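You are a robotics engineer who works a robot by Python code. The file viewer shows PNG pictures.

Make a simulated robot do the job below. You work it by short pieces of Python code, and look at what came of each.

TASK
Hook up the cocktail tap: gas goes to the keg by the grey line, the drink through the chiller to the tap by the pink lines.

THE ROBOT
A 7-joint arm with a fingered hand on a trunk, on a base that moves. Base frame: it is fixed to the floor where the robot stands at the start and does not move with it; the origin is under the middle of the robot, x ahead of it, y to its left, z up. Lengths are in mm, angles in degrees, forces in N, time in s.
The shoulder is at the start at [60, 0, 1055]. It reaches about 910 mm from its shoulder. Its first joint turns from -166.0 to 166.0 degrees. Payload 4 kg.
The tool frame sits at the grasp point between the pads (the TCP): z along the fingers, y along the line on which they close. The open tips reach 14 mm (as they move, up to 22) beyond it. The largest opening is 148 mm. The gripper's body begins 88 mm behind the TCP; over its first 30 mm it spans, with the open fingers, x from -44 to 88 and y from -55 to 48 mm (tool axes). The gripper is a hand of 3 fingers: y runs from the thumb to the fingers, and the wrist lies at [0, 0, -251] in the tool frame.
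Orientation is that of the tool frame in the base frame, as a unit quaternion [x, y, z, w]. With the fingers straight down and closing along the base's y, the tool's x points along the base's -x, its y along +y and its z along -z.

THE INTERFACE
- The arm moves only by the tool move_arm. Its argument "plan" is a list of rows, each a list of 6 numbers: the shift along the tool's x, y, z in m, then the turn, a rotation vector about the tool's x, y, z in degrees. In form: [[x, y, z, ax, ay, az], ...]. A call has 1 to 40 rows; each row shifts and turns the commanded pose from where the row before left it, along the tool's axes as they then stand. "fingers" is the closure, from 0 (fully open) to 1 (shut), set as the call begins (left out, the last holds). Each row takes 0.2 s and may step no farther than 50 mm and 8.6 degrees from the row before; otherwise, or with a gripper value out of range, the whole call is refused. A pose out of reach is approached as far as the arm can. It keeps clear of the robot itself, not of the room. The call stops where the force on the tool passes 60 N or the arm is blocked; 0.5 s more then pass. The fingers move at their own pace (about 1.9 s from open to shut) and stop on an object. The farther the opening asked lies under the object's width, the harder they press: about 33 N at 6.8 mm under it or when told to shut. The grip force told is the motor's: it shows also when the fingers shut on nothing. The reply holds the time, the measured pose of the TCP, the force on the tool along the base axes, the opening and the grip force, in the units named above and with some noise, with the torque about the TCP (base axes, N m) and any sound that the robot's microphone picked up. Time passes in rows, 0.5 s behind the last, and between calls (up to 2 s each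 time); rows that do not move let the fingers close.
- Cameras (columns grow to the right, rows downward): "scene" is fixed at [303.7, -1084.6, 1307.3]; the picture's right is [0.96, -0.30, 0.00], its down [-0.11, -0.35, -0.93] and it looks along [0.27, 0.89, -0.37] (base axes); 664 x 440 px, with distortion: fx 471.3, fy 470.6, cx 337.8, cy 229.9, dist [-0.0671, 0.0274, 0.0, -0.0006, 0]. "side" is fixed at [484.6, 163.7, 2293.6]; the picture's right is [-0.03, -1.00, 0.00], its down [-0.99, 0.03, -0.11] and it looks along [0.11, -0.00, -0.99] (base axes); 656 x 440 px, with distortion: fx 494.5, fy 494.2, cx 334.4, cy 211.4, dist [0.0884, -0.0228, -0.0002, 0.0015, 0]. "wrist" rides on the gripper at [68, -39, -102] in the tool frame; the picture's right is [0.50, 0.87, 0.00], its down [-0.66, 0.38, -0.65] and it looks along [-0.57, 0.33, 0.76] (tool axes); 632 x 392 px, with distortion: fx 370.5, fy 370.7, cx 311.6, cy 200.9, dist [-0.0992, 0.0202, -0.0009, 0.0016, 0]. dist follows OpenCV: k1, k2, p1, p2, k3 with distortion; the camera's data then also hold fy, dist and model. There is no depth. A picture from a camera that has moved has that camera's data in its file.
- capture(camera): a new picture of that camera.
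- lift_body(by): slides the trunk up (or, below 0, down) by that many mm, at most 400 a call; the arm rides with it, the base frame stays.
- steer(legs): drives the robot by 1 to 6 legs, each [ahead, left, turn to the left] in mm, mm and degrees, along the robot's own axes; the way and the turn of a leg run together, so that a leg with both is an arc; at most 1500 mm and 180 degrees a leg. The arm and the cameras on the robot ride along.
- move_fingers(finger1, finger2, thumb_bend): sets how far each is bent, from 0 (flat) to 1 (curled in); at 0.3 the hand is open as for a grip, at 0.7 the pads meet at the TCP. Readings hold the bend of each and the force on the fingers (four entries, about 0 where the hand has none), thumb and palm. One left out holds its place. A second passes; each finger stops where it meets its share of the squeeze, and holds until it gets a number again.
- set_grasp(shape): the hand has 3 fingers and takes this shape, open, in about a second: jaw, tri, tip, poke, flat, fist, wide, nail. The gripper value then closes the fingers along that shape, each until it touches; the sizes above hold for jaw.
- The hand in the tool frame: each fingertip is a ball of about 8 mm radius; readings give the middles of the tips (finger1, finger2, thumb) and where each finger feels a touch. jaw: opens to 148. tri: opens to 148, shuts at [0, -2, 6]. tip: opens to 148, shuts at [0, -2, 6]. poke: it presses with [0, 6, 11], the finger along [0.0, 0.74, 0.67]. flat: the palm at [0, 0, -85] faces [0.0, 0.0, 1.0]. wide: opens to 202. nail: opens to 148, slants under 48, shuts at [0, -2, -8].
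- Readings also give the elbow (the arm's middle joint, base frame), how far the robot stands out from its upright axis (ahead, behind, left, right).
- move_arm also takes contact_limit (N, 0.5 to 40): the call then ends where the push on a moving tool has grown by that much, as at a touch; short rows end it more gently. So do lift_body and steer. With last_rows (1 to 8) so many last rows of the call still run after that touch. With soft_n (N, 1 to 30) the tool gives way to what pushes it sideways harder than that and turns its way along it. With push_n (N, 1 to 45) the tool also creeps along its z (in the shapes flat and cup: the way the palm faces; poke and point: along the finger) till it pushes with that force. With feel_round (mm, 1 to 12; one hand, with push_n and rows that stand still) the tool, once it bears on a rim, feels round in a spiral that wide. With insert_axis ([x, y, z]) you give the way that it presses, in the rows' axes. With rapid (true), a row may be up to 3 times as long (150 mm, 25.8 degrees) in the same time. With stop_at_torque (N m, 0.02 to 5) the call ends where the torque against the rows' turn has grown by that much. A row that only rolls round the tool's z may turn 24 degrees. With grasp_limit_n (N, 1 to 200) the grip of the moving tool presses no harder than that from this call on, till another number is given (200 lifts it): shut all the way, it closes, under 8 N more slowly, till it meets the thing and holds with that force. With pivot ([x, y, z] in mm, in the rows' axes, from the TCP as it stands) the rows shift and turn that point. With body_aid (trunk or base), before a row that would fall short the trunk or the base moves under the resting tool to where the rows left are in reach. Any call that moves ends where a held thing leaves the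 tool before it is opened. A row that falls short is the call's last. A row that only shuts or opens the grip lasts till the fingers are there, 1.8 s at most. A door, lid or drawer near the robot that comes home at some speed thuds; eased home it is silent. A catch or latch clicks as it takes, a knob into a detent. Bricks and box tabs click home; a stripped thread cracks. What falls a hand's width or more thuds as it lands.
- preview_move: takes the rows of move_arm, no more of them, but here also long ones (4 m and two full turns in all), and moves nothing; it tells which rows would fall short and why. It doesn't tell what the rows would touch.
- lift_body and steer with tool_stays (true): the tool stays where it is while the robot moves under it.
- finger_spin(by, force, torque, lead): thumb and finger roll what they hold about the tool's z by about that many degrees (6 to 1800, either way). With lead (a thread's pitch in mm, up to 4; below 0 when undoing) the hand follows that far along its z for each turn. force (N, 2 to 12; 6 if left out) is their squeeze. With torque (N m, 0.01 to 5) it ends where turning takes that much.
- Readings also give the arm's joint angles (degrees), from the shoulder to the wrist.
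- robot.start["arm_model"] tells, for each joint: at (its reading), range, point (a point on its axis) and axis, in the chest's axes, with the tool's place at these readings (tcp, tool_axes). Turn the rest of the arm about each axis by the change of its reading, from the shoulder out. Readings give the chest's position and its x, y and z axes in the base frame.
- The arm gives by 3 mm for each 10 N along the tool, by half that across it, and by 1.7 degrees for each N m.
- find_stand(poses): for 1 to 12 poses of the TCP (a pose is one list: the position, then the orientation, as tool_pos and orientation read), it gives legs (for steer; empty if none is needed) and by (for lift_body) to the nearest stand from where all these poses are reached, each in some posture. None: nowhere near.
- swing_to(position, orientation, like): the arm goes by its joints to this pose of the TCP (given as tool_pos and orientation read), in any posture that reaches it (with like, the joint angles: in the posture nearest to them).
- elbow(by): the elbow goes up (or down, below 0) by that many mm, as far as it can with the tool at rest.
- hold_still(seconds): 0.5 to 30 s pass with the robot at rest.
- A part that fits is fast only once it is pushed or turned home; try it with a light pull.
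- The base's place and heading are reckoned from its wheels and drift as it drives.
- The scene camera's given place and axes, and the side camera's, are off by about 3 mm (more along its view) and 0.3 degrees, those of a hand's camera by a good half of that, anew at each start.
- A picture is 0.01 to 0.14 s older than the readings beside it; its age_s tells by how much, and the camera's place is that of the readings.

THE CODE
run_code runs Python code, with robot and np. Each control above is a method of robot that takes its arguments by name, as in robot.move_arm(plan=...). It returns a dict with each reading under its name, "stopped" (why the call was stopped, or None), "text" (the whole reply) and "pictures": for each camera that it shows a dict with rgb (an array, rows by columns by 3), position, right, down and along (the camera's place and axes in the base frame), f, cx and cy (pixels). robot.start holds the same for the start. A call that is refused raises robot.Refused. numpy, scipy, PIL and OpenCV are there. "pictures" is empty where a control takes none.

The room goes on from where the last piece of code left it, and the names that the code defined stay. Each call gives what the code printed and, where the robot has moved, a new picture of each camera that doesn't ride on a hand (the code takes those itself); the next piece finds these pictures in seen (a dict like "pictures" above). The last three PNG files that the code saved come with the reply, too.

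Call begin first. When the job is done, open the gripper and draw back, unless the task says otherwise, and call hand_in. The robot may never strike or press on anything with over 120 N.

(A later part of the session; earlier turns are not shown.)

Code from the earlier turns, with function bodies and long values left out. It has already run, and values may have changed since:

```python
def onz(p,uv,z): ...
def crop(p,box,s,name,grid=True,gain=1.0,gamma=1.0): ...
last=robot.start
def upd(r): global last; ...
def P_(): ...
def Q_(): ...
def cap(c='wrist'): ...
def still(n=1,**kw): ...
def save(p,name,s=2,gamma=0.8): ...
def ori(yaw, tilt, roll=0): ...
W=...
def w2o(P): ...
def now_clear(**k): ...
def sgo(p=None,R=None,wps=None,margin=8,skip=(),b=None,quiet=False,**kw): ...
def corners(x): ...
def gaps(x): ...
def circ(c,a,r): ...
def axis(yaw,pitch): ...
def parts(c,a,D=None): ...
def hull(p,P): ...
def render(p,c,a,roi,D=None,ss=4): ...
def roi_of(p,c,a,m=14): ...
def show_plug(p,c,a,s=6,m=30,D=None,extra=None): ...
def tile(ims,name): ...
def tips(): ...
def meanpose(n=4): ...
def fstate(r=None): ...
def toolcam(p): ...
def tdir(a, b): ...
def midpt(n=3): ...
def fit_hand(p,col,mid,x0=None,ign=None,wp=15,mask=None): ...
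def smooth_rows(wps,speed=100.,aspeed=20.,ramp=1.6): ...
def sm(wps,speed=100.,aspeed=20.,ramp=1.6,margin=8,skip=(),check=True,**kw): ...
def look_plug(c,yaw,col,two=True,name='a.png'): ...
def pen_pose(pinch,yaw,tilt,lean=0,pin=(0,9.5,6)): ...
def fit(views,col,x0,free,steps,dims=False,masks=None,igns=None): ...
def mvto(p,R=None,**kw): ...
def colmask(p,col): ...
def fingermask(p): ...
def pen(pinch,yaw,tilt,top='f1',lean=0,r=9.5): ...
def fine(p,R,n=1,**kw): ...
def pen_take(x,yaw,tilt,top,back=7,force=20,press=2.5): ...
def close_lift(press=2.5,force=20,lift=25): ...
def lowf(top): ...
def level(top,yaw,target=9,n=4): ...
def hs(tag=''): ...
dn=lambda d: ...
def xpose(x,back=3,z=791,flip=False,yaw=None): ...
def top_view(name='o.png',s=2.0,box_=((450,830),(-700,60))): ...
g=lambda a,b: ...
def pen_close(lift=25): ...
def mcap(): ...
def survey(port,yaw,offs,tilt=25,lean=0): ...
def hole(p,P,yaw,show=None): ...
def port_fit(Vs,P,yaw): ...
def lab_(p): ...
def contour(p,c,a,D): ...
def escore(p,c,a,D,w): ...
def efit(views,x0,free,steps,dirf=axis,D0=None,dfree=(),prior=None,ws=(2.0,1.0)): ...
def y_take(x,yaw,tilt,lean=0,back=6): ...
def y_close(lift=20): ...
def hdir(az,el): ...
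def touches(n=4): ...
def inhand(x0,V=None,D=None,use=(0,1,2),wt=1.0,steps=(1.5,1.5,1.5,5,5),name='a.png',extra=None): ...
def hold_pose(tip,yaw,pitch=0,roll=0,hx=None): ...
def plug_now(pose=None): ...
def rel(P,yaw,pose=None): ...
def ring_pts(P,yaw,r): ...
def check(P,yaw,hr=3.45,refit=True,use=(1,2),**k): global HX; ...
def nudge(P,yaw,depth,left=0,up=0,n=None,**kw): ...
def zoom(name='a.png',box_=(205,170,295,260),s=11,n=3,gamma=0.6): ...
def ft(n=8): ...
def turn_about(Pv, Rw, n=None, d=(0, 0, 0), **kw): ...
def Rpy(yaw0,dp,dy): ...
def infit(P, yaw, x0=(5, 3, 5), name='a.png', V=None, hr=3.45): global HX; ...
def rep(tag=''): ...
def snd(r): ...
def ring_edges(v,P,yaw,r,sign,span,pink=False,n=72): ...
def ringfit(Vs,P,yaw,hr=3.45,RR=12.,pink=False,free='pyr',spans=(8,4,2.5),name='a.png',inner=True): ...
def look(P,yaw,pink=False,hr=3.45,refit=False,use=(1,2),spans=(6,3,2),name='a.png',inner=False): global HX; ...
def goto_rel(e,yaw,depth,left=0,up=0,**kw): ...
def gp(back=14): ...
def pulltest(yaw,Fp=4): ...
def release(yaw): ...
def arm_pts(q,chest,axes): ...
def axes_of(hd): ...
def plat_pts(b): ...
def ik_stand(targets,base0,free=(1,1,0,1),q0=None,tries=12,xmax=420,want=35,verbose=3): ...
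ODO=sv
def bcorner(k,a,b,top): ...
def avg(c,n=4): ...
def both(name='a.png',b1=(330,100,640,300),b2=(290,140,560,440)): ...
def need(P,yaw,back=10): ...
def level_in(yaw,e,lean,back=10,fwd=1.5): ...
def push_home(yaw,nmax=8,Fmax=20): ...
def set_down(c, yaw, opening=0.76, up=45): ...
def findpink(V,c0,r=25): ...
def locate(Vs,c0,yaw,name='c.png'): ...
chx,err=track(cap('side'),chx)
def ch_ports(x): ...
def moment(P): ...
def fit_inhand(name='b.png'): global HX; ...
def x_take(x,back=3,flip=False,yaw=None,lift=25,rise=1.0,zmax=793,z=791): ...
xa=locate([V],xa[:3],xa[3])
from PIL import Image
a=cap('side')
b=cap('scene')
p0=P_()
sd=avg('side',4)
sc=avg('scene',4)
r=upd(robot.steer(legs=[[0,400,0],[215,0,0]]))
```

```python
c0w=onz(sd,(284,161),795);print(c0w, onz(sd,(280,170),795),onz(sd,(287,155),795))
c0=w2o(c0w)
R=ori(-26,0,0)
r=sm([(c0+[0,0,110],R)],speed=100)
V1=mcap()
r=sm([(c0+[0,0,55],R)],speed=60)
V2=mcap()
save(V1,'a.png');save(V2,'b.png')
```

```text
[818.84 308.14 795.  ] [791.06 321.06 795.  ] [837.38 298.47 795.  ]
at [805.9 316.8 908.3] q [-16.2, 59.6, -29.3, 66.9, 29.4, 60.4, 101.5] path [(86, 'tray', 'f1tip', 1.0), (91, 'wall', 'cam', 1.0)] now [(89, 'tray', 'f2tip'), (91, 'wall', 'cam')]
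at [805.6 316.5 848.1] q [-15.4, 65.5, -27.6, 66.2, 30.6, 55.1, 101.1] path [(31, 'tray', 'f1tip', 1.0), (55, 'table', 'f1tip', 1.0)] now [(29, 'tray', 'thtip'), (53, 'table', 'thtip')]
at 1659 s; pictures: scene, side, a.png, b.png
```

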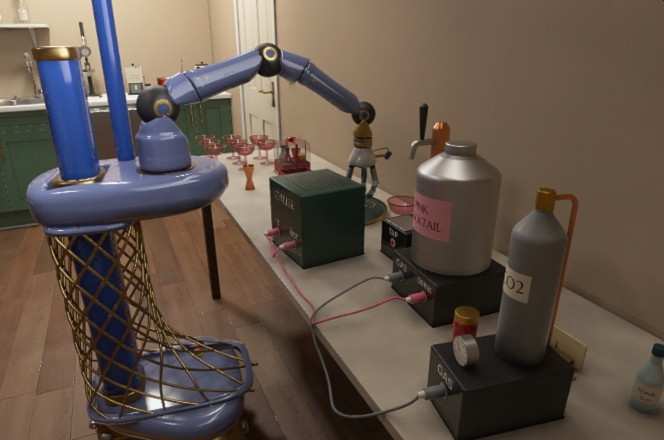

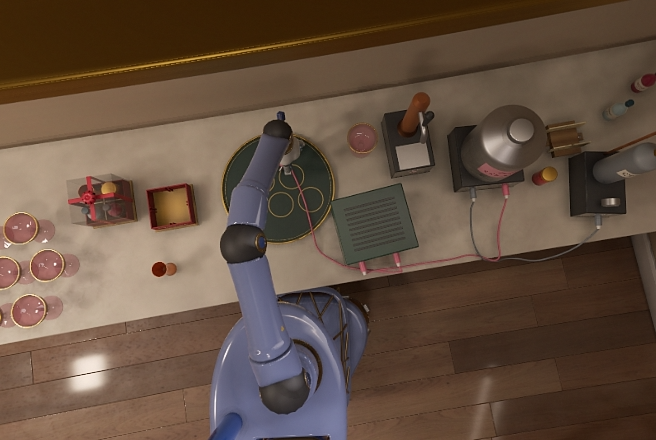

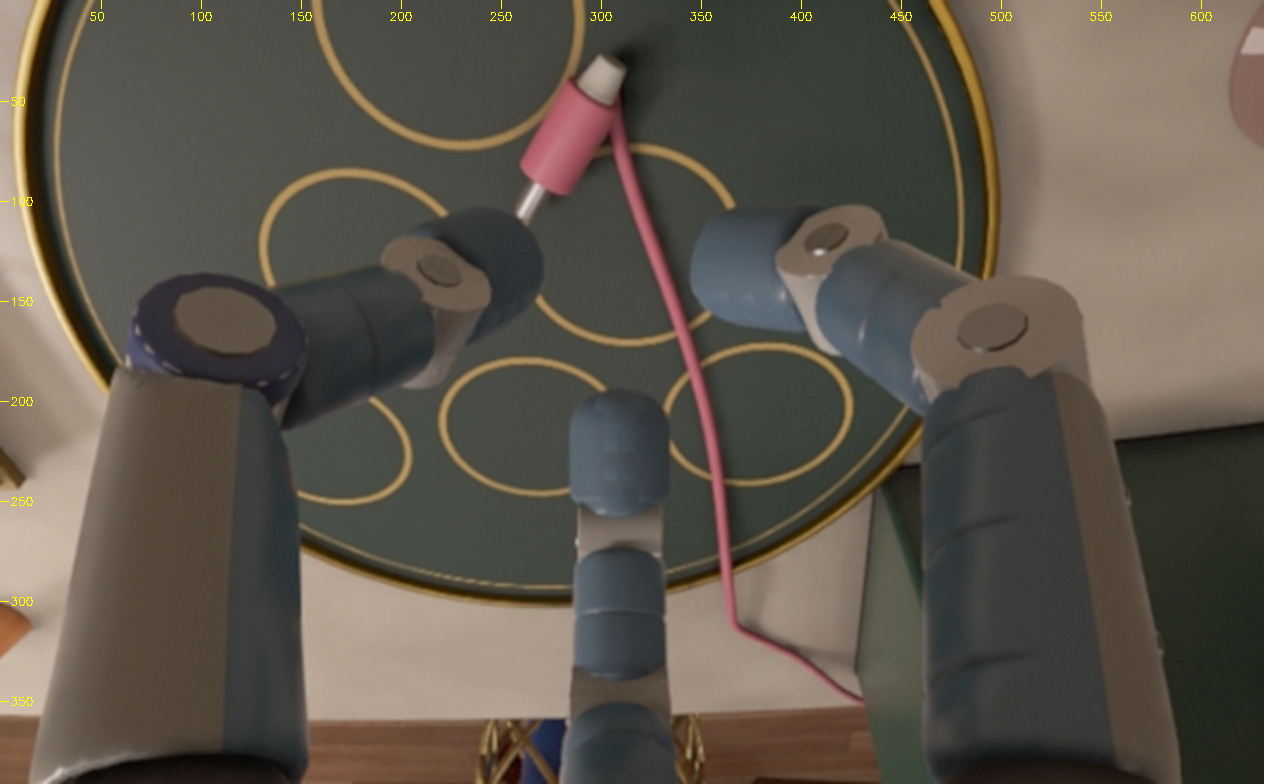

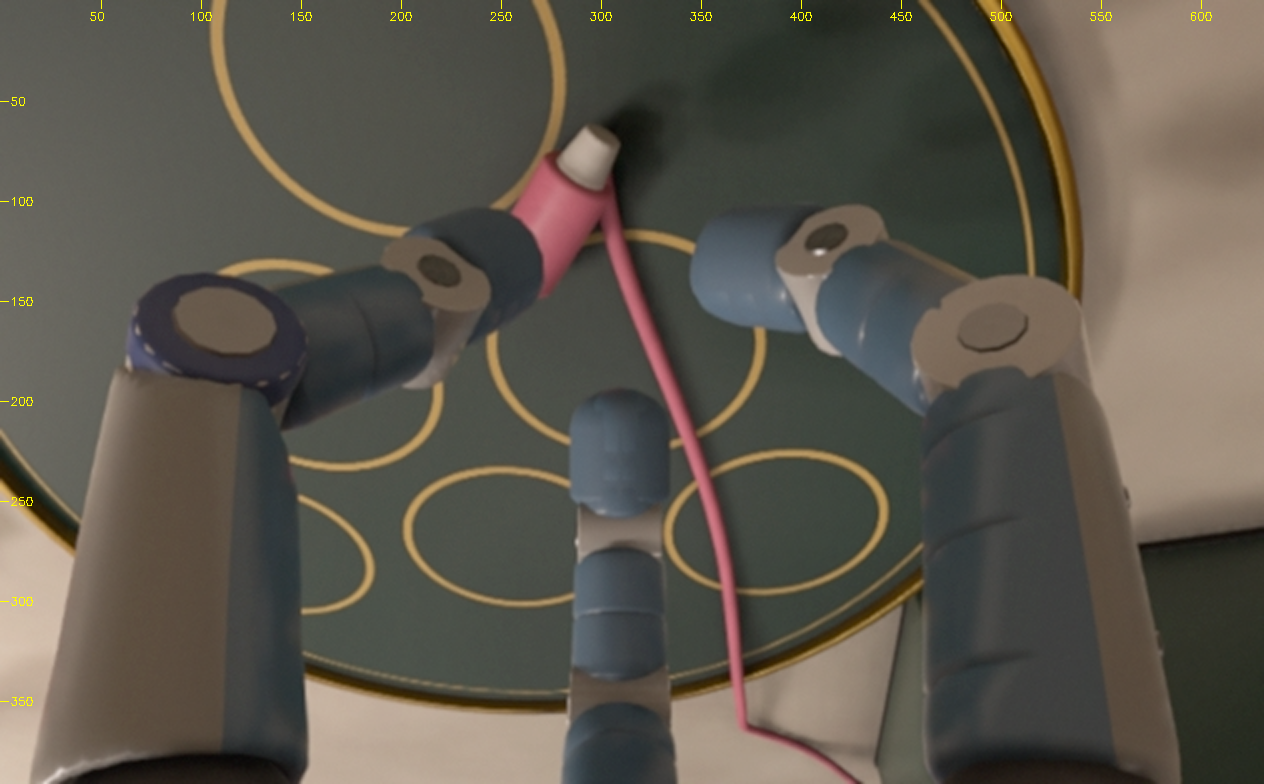

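```python
r=sm([(c0+[30,-25,60],ori(-26,0,0))],speed=60,skip=())
V3=mcap()
r=sm([(c0+[15,20,60],ori(0,0,0))],speed=60,skip=())
V4=mcap()
best=None
for z,pt in ((795,0),(798,-10),(800,-20)):
    c=findpink(V3,np.r_[c0[:2],z])
    x,_,s=efit([V1,V2,V3,V4],np.r_[c,150,pt],[0,1,2,3,4],(1.5,1.5,1.5,4,4));print(x,s)
    if best is None or s>best[1]: best=(x,s)
xa=best[0]
tile([show_plug(v,xa[:3],axis(*xa[3:5]),4,30) for v in (V1,V2,V3,V4)],'c.png')
save(V3,'a.png');save(V4,'b.png')
```

```text
at [836.1 288.8 853.8] q [-10.4, 70.6, -28.1, 53.3, 29.9, 62.0, 102.5] path [(30, 'tray', 'thtip', 0.12), (54, 'table', 'thtip', 0.12)] now [(35, 'tray', 'thtip'), (59, 'table', 'thtip')]
at [819.6 336.5 856.5] q [-13.7, 66.7, -23.0, 59.4, 25.0, 58.6, 81.4] path [(35, 'tray', 'thtip', 0.12), (59, 'table', 'thtip', 0.12)] now [(37, 'tray', 'f1tip'), (61, 'table', 'f1tip')]
Traceback (most recent call last):
  File "code200", line 7, in <module>
    c=findpink(V3,np.r_[c0[:2],z])
  File "code165", line 14, in findpink
    c=min(cs,key=lambda c:np.linalg.norm(c-uv));return onz(V,c,c0[2])
ValueError: min() iterable argument is empty
at 1666 s; pictures: scene, side
```

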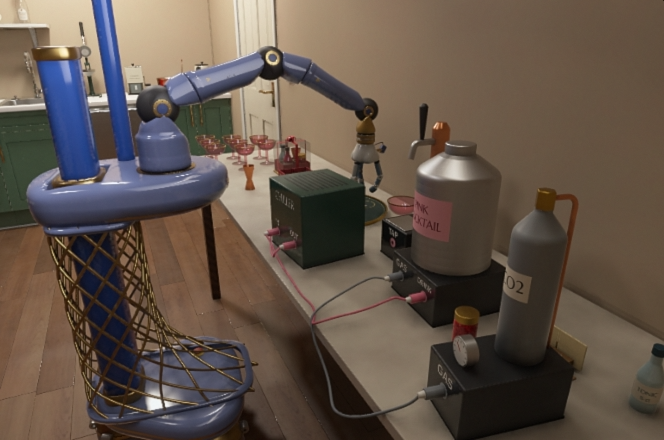

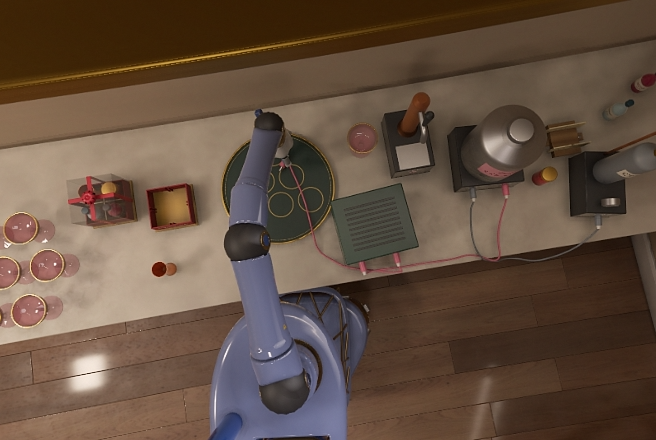

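```python
best=None
for z,pt in ((795,0),(798,-10),(800,-20)):
    c=findpink(V1,np.r_[c0[:2],z])
    x,_,s=efit([V1,V2,V4],np.r_[c,150,pt],[0,1,2,3,4],(1.5,1.5,1.5,4,4));print(x,s)
    if best is None or s>best[1]: best=(x,s)
xa=best[0]
tile([show_plug(v,xa[:3],axis(*xa[3:5]),4,30) for v in (V1,V2,V4)],'c.png')
save(V3,'a.png');save(V4,'b.png')
```

```text
[802.18 333.1  797.62 151.95   0.6 ] 500.5
[802.13 333.09 797.55 151.97   0.61] 500.5
[802.16 333.06 797.56 152.11   0.35] 500.3
at 1666 s; pictures: c.png, a.png, b.png
```

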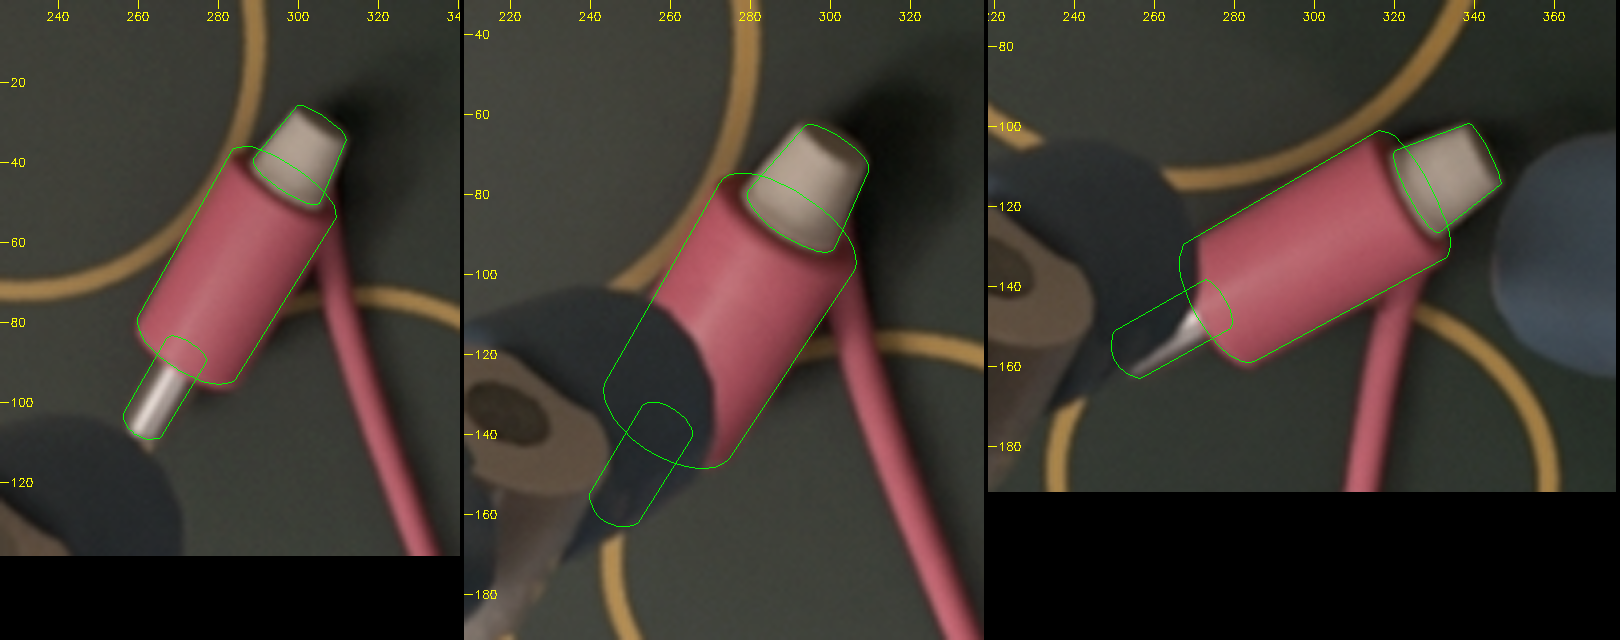

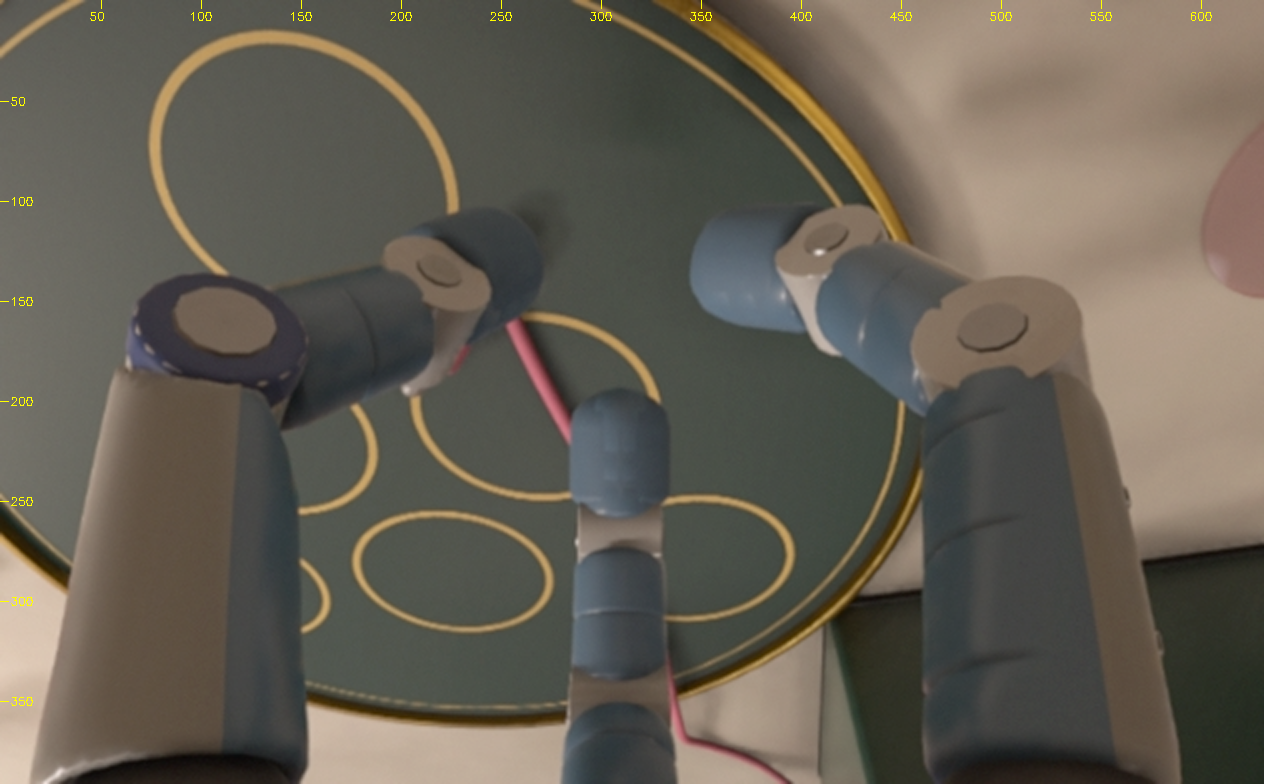

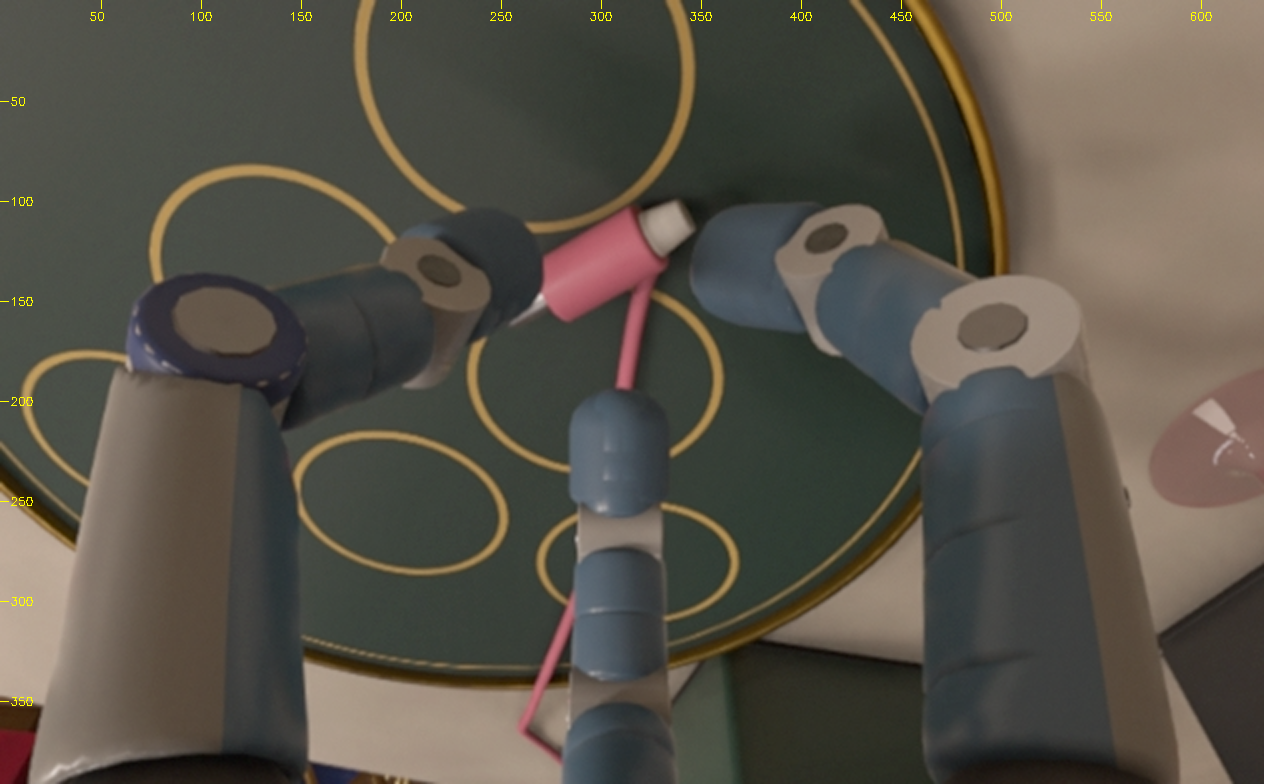

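```python
ODO[0]=np.array([15.,-22,0])
p,R=xpose(xa,2.5,z=799,flip=True,yaw=xa[3]+4)
sgo(p+[0,0,35],R,fingers=0.77,skip=('tray',))
still(3)
V=mcap()
x,_,s=efit([V],xa,[0,1,3],(1.5,1.5,4));print(x,s)
tile([show_plug(V,x[:3],axis(*x[3:5]),5,50)],'c.png')
xa1=x
```

```text
at [801.8 326.3 841. ] q [-16.1, 65.5, -26.6, 67.6, 30.6, 53.1, 99.9] F [0.8, 0.2, -0.9] path [(45, 'table', 'f1tip', 1.0), (80, 'wall', 'cam', 0.12)] now [(46, 'table', 'f2tip'), (94, 'wall', 'cam')]
[800.75 331.88 797.62 153.58   0.6 ] 180.4
at 1669 s; pictures: scene, side, c.png
```

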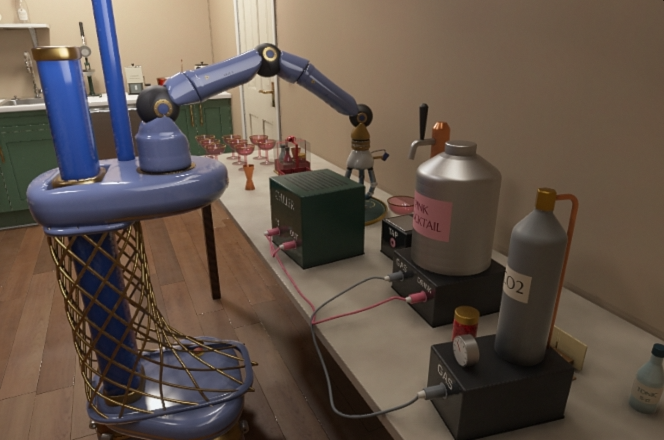

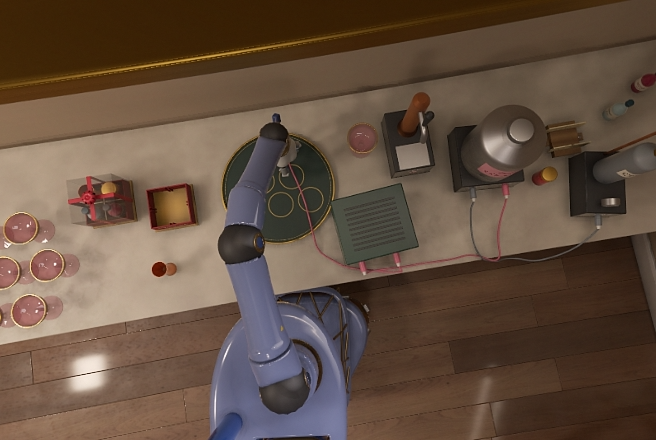

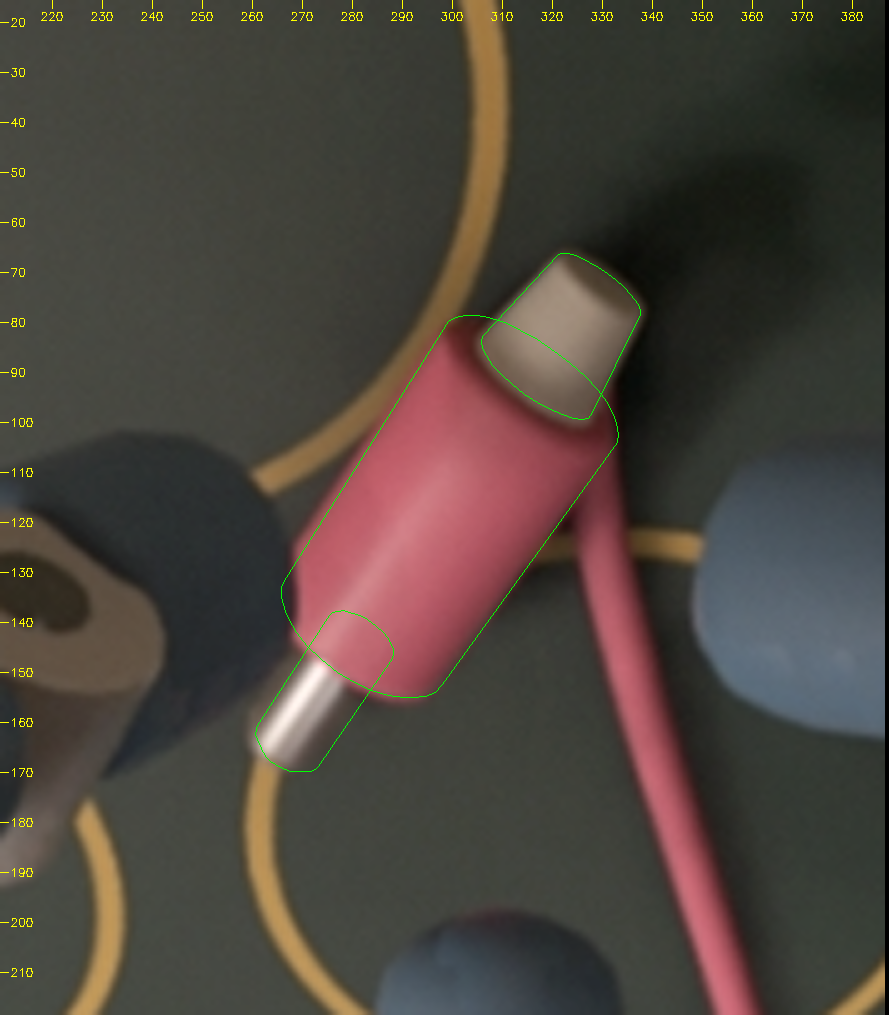

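```python
xa2=xa1.copy();xa2[:2]=(xa1[:2]*2+xa[:2])/3;xa2[3]=153
ok=x_take(xa2,2.5,True,xa2[3]+4,z=799,zmax=802)
if ok: fit_inhand()
```

```text
[-15.5, 67.5, -25.8, 66.4, 30.7, 52.6, 98.9] [(4, 'tray', 'f1tip'), (94, 'wall', 'cam'), (129, 'glass', 'f1'), (150, 'chiller', 'f2')]
touch [[815.32 305.36 796.07]
 [775.49 321.81 795.38]
 [810.87 348.36 796.05]] [[20.8, 9.9, 14.6], None, None] [-0.5  -0.85 -3.  ]
shut [[4.9, 7.5, 2.4], [-4.2, 7.7, 2.2], [0.2, -14.1, 6.0]] [7.1, 10.0, 12.9] [[3.1, 5.0, 1.7], [-3.2, 4.7, 2.6], [-0.1, -11.6, 5.9]] [0.1, -0.25, 0.25] 14.0 13.3 None
wait [[4.9, 7.5, 2.4], [-4.2, 7.7, 2.2], [0.2, -14.1, 6.0]] [7.2, 10.1, 13.0] [[2.9, 5.2, 2.2], [-3.2, 5.1, 3.0], [0.1, -12.1, 6.1]] [0.32, -0.14, 0.46] 14.1 13.2 None
None
up [[4.9, 7.5, 2.4], [-4.2, 7.7, 2.2], [0.2, -14.1, 6.0]] [7.8, 10.0, 12.9] [[3.6, 5.2, 1.9], [-2.5, 4.8, 3.2], [0.1, -11.9, 5.5]] [-0.08, 0.27, -0.3] 14.7 13.3 None
in hand [-17.    -4.67   9.5  186.2    7.16] score 137.4 tip [-46.88  -7.92  13.27] touch s,r [(-21.4, 9.4), (-16.0, 9.3), (-16.6, 9.2)]
at 1685 s; pictures: scene, side, a.png, b.png
```

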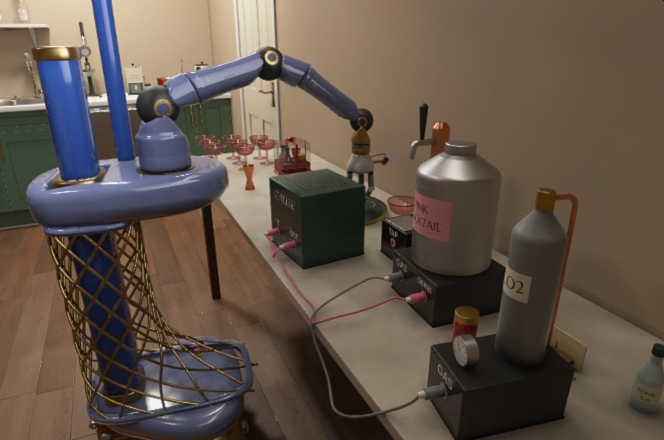

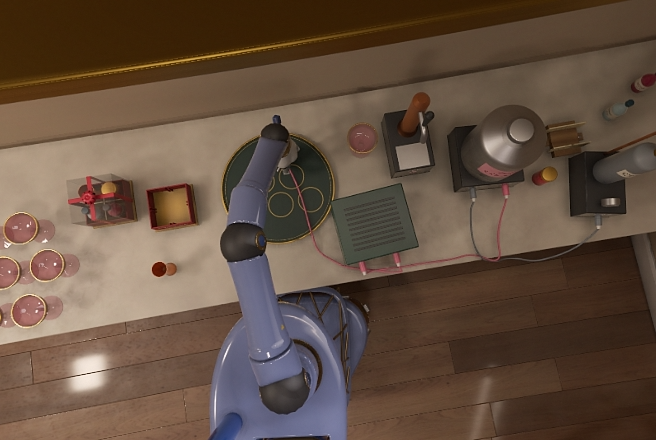

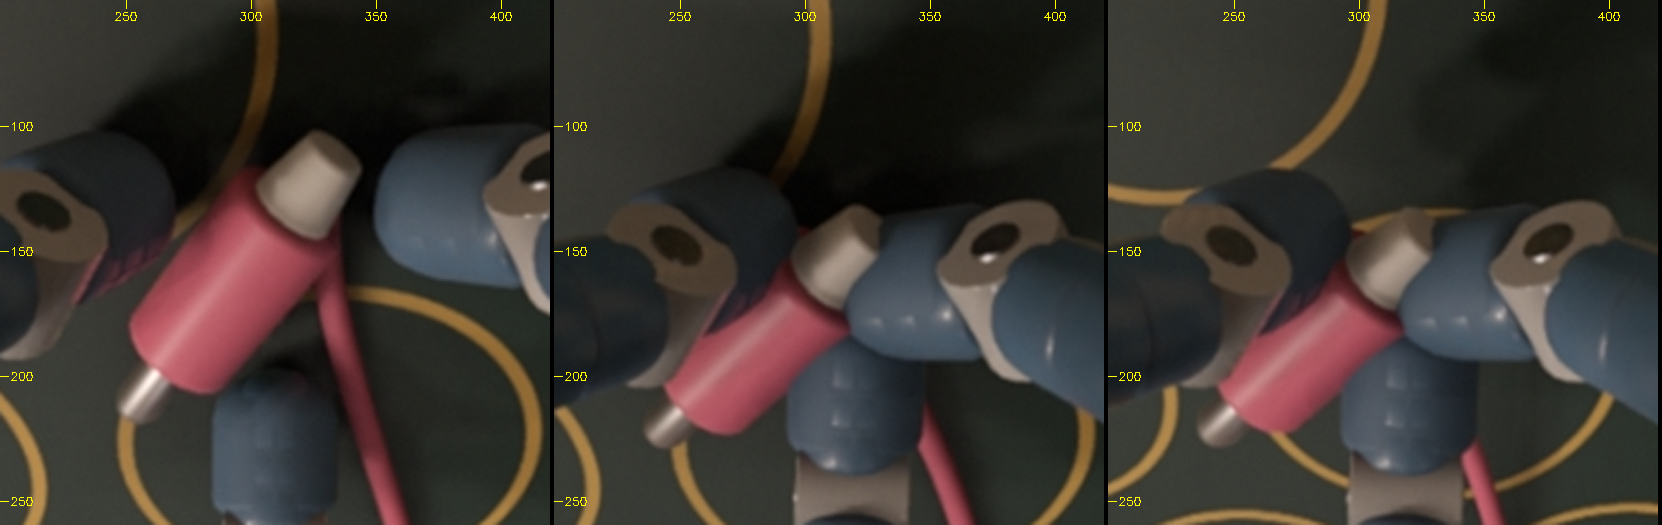

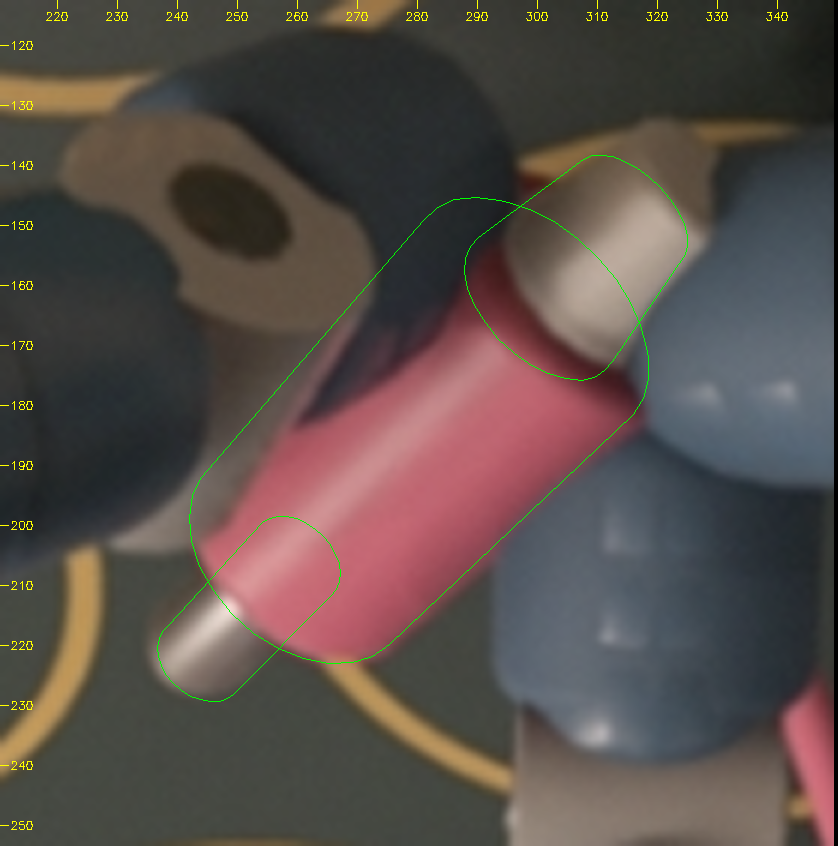

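```python
r=sm([(P_()+[-40,0,60],None)],speed=50,skip=('tray',));hs()
V=avg('wrist',3);q=toolcam(V)
res=[]
for c_,y_,z_,az,el in ((-13,-5,6,190,5),(-11,-6,5,190,8),(-14,-6,7,188,10),(-10,-6,3,190,0),(-12,-7,6,192,15),(-15,-5,7,188,5)):
    x,_,s=efit([q],np.array([c_,y_,z_,az,el],float),[0,1,2,3,4],(1.,1,1,3,3),dirf=hdir,ws=(1.5,1.0));res.append((s,x));print(s,x)
res.sort(key=lambda t:-t[0])
tile([show_plug(q,x[:3],hdir(*x[3:5]),5,20) for s,x in res[:2]],'b.png');save(V,'a.png')
```

```text
at [762.3 326.2 886.6] q [-19.0, 54.6, -27.3, 81.3, 28.9, 51.1, 97.0] path [(39, 'table', 'thtip', 0.12), (98, 'wall', 'cam', 0.12)] now [(92, 'table', 'thtip'), (127, 'chiller', 'palm')]
 [[4.9, 7.5, 2.4], [-4.2, 7.7, 2.2], [0.2, -14.1, 6.0]] [9.3, 10.1, 12.9] [[3.0, 5.1, 2.2], [-3.2, 4.6, 2.3], [0.1, -10.9, 5.4]] None 13.8 13.2 None
134.7 [-13.68  -5.67   7.14 187.59   5.  ]
135.2 [-14.24  -5.45   7.94 188.23   3.87]
135.0 [-13.66  -5.22   7.35 190.1    3.92]
134.0 [-11.39  -6.41   4.6  186.28   5.27]
135.0 [-13.64  -5.22   7.35 190.08   4.12]
135.2 [-14.28  -5.43   8.02 188.26   3.83]
at 1689 s; pictures: scene, side, b.png, a.png
```

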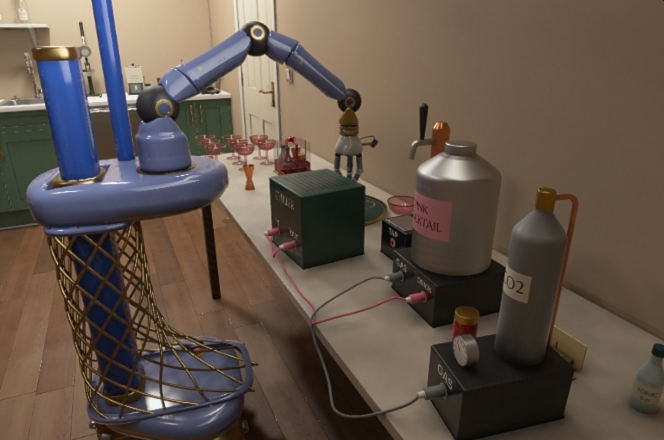

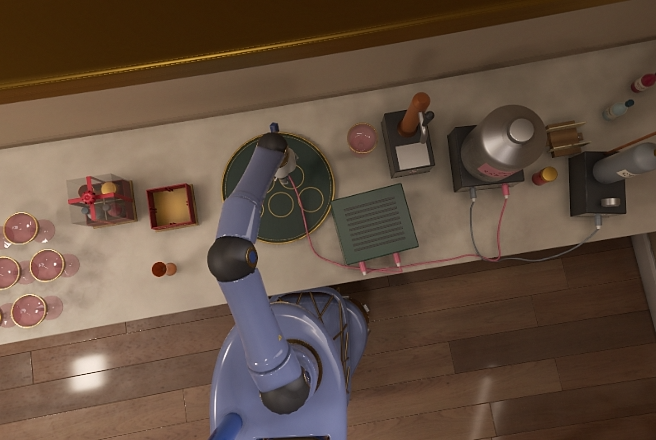

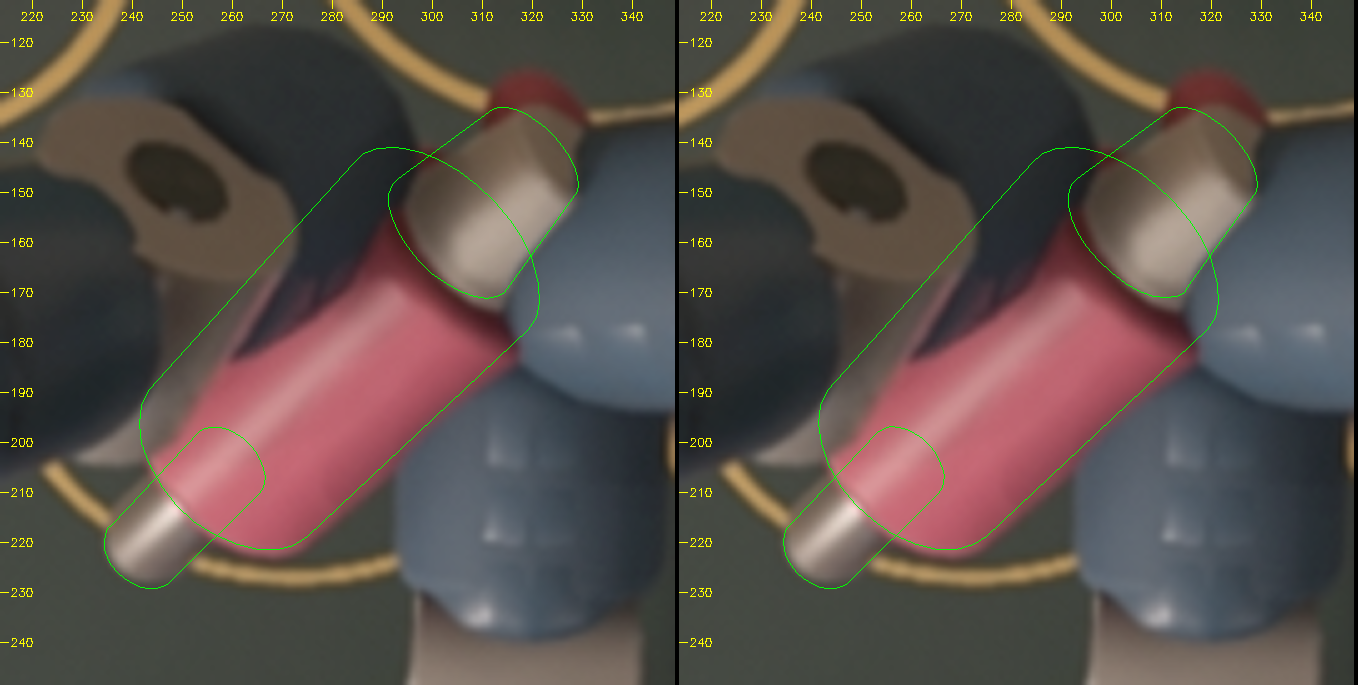

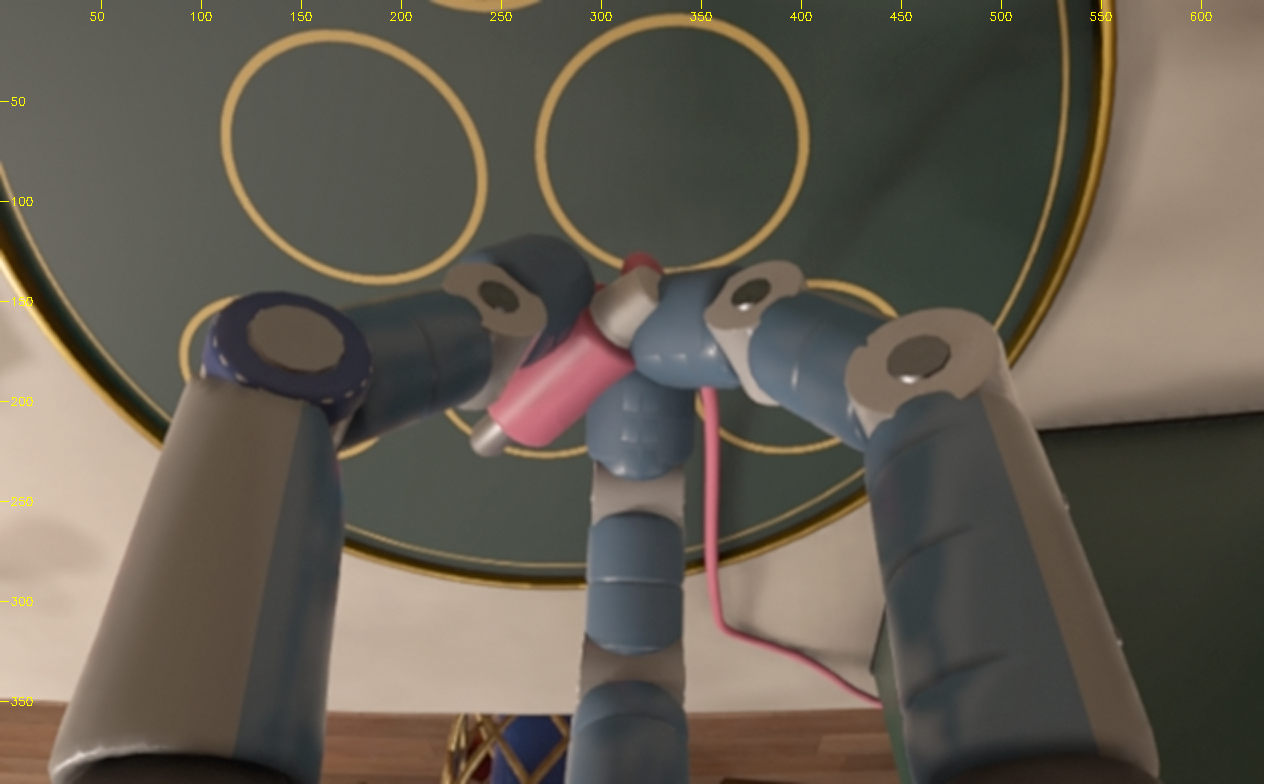

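```python
HX=np.array([-14,-5.4,7.6,188.5,4.])
r=sm([(np.array([680,330,940.]),ori(10,0,0)),(np.array([620,330,960.]),ori(45,0,0))],speed=50,aspeed=15);hs()
r=upd(robot.steer(legs=[[-130,0,0]],contact_limit=8));print(r['stopped'],r['robot x, y, heading'],P_());hs()
both('a.png',b1=(240,140,480,340),b2=(180,130,420,380))
```

```text
at [620.5 330.3 963.3] q [-17.2, 25.4, -15.8, 115.9, 10.2, 40.0, 41.2] path [(74, 'tray', 'thtip', 0.12), (96, 'chiller', 'f2', 1.38)] now [(99, 'chiller', 'f2'), (144, 'tray', 'thtip')]
 [[4.9, 7.5, 2.4], [-4.3, 7.0, 2.2], [0.2, -14.1, 6.0]] [9.5, 10.2, 12.8] [[2.9, 4.5, 2.4], [-2.6, 5.2, 2.9], [0.0, -11.9, 5.6]] None 14.5 13.2 None
None [21.4, 295.7, 0.9] [489.  329.5 961.6]
 [[5.0, 6.0, 2.4], [-4.3, 7.0, 2.2], [0.2, -14.1, 6.0]] [9.5, 10.3, 12.8] [[2.9, 5.2, 3.5], [-2.7, 5.0, 2.1], [0.0, -12.1, 6.7]] None 13.9 13.2 None
at 1698 s; pictures: scene, side, a.png
```

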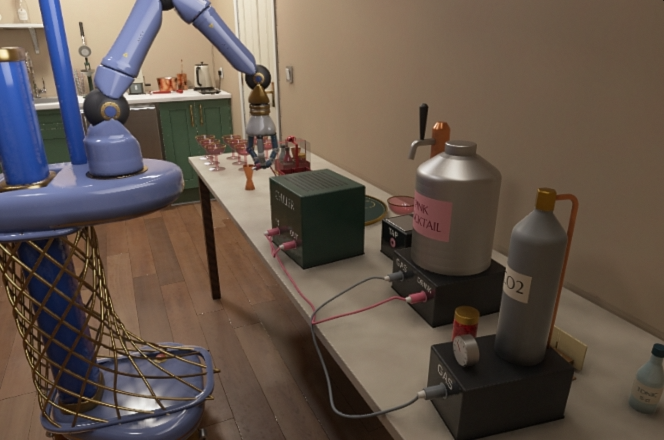

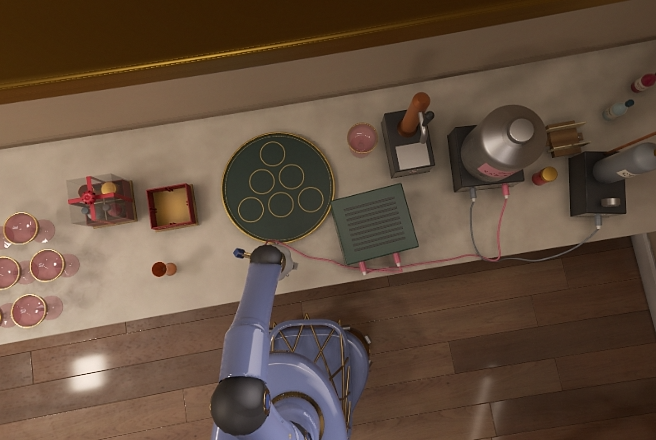

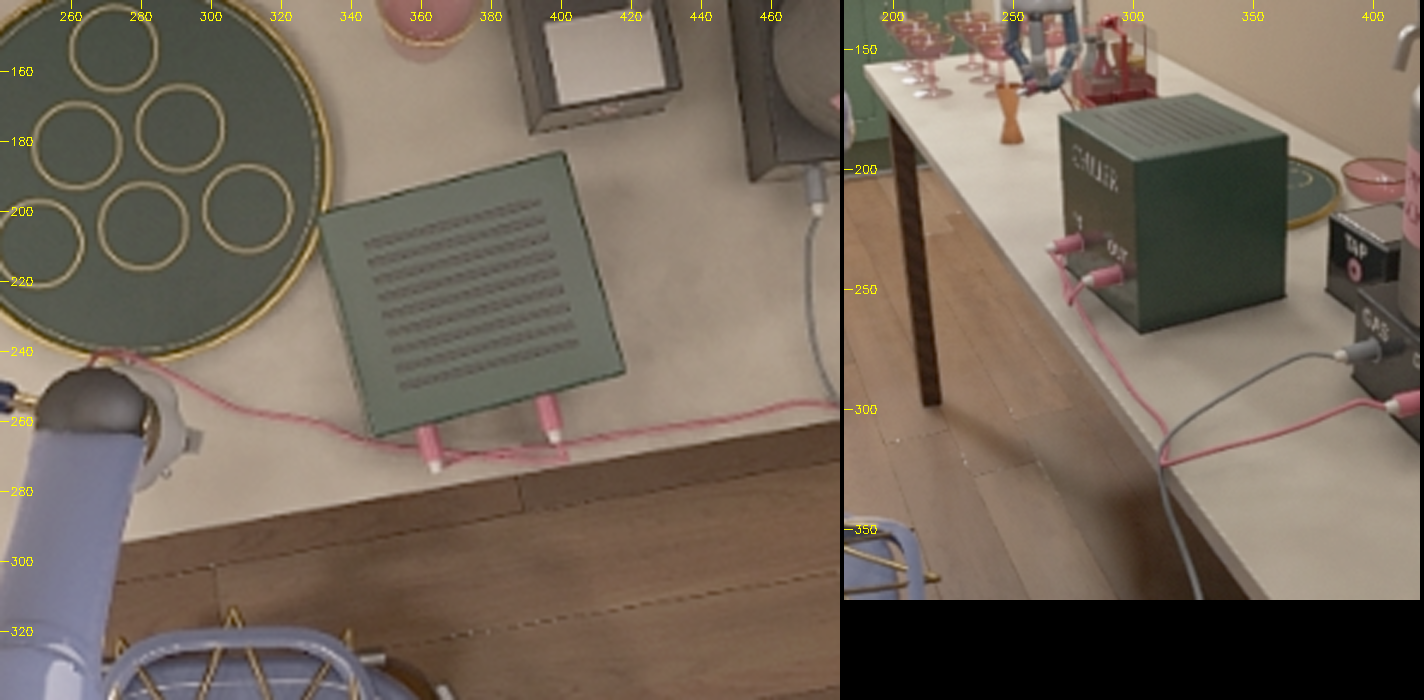

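```python
r=upd(robot.steer(legs=[[-150,0,0]],contact_limit=8));print(r['stopped'],r['robot x, y, heading'],P_());hs()
r=sm([(P_()+[0,0,60],ori(90,0,0))],speed=50,aspeed=15);hs()
r=upd(robot.steer(legs=[[0,-150,0]],contact_limit=8));print(r['stopped'],r['robot x, y, heading'],P_());hs()
both('a.png',b1=(240,180,480,380),b2=(160,130,400,380));save(cap(),'b.png')
```

```text
None [-126.9, 293.6, 0.6] [340.  327.  961.7]
 [[5.0, 6.0, 2.4], [-4.3, 7.0, 2.2], [0.2, -14.1, 6.0]] [9.6, 10.3, 12.8] [[2.6, 4.5, 2.7], [-3.2, 5.8, 3.7], [0.2, -11.3, 6.4]] None 14.4 13.2 None
at [ 340.8  328.6 1021.6] q [-10.1, 18.3, -7.3, 112.8, 2.8, 49.3, 2.6] path [(183, 'table', 'f1tip', 0.12), (186, 'chiller', 'f2', 0.38)] now [(192, 'chiller', 'f2'), (234, 'table', 'f1tip')]
 [[5.0, 6.0, 2.4], [-4.3, 7.0, 2.2], [0.2, -14.1, 6.0]] [9.5, 10.3, 12.8] [[3.2, 5.9, 3.0], [-3.1, 4.6, 3.0], [-0.2, -11.7, 6.3]] None 13.9 12.7 None
None [-124.4, 149.9, 1.0] [ 343.1  178.3 1020.3]
 [[5.0, 6.0, 2.4], [-4.3, 7.0, 2.2], [0.2, -14.1, 6.0]] [9.7, 10.5, 12.8] [[3.4, 4.3, 2.8], [-2.5, 5.6, 3.0], [-0.2, -12.3, 5.9]] None 13.5 12.7 None
at 1710 s; pictures: scene, side, a.png, b.png
```

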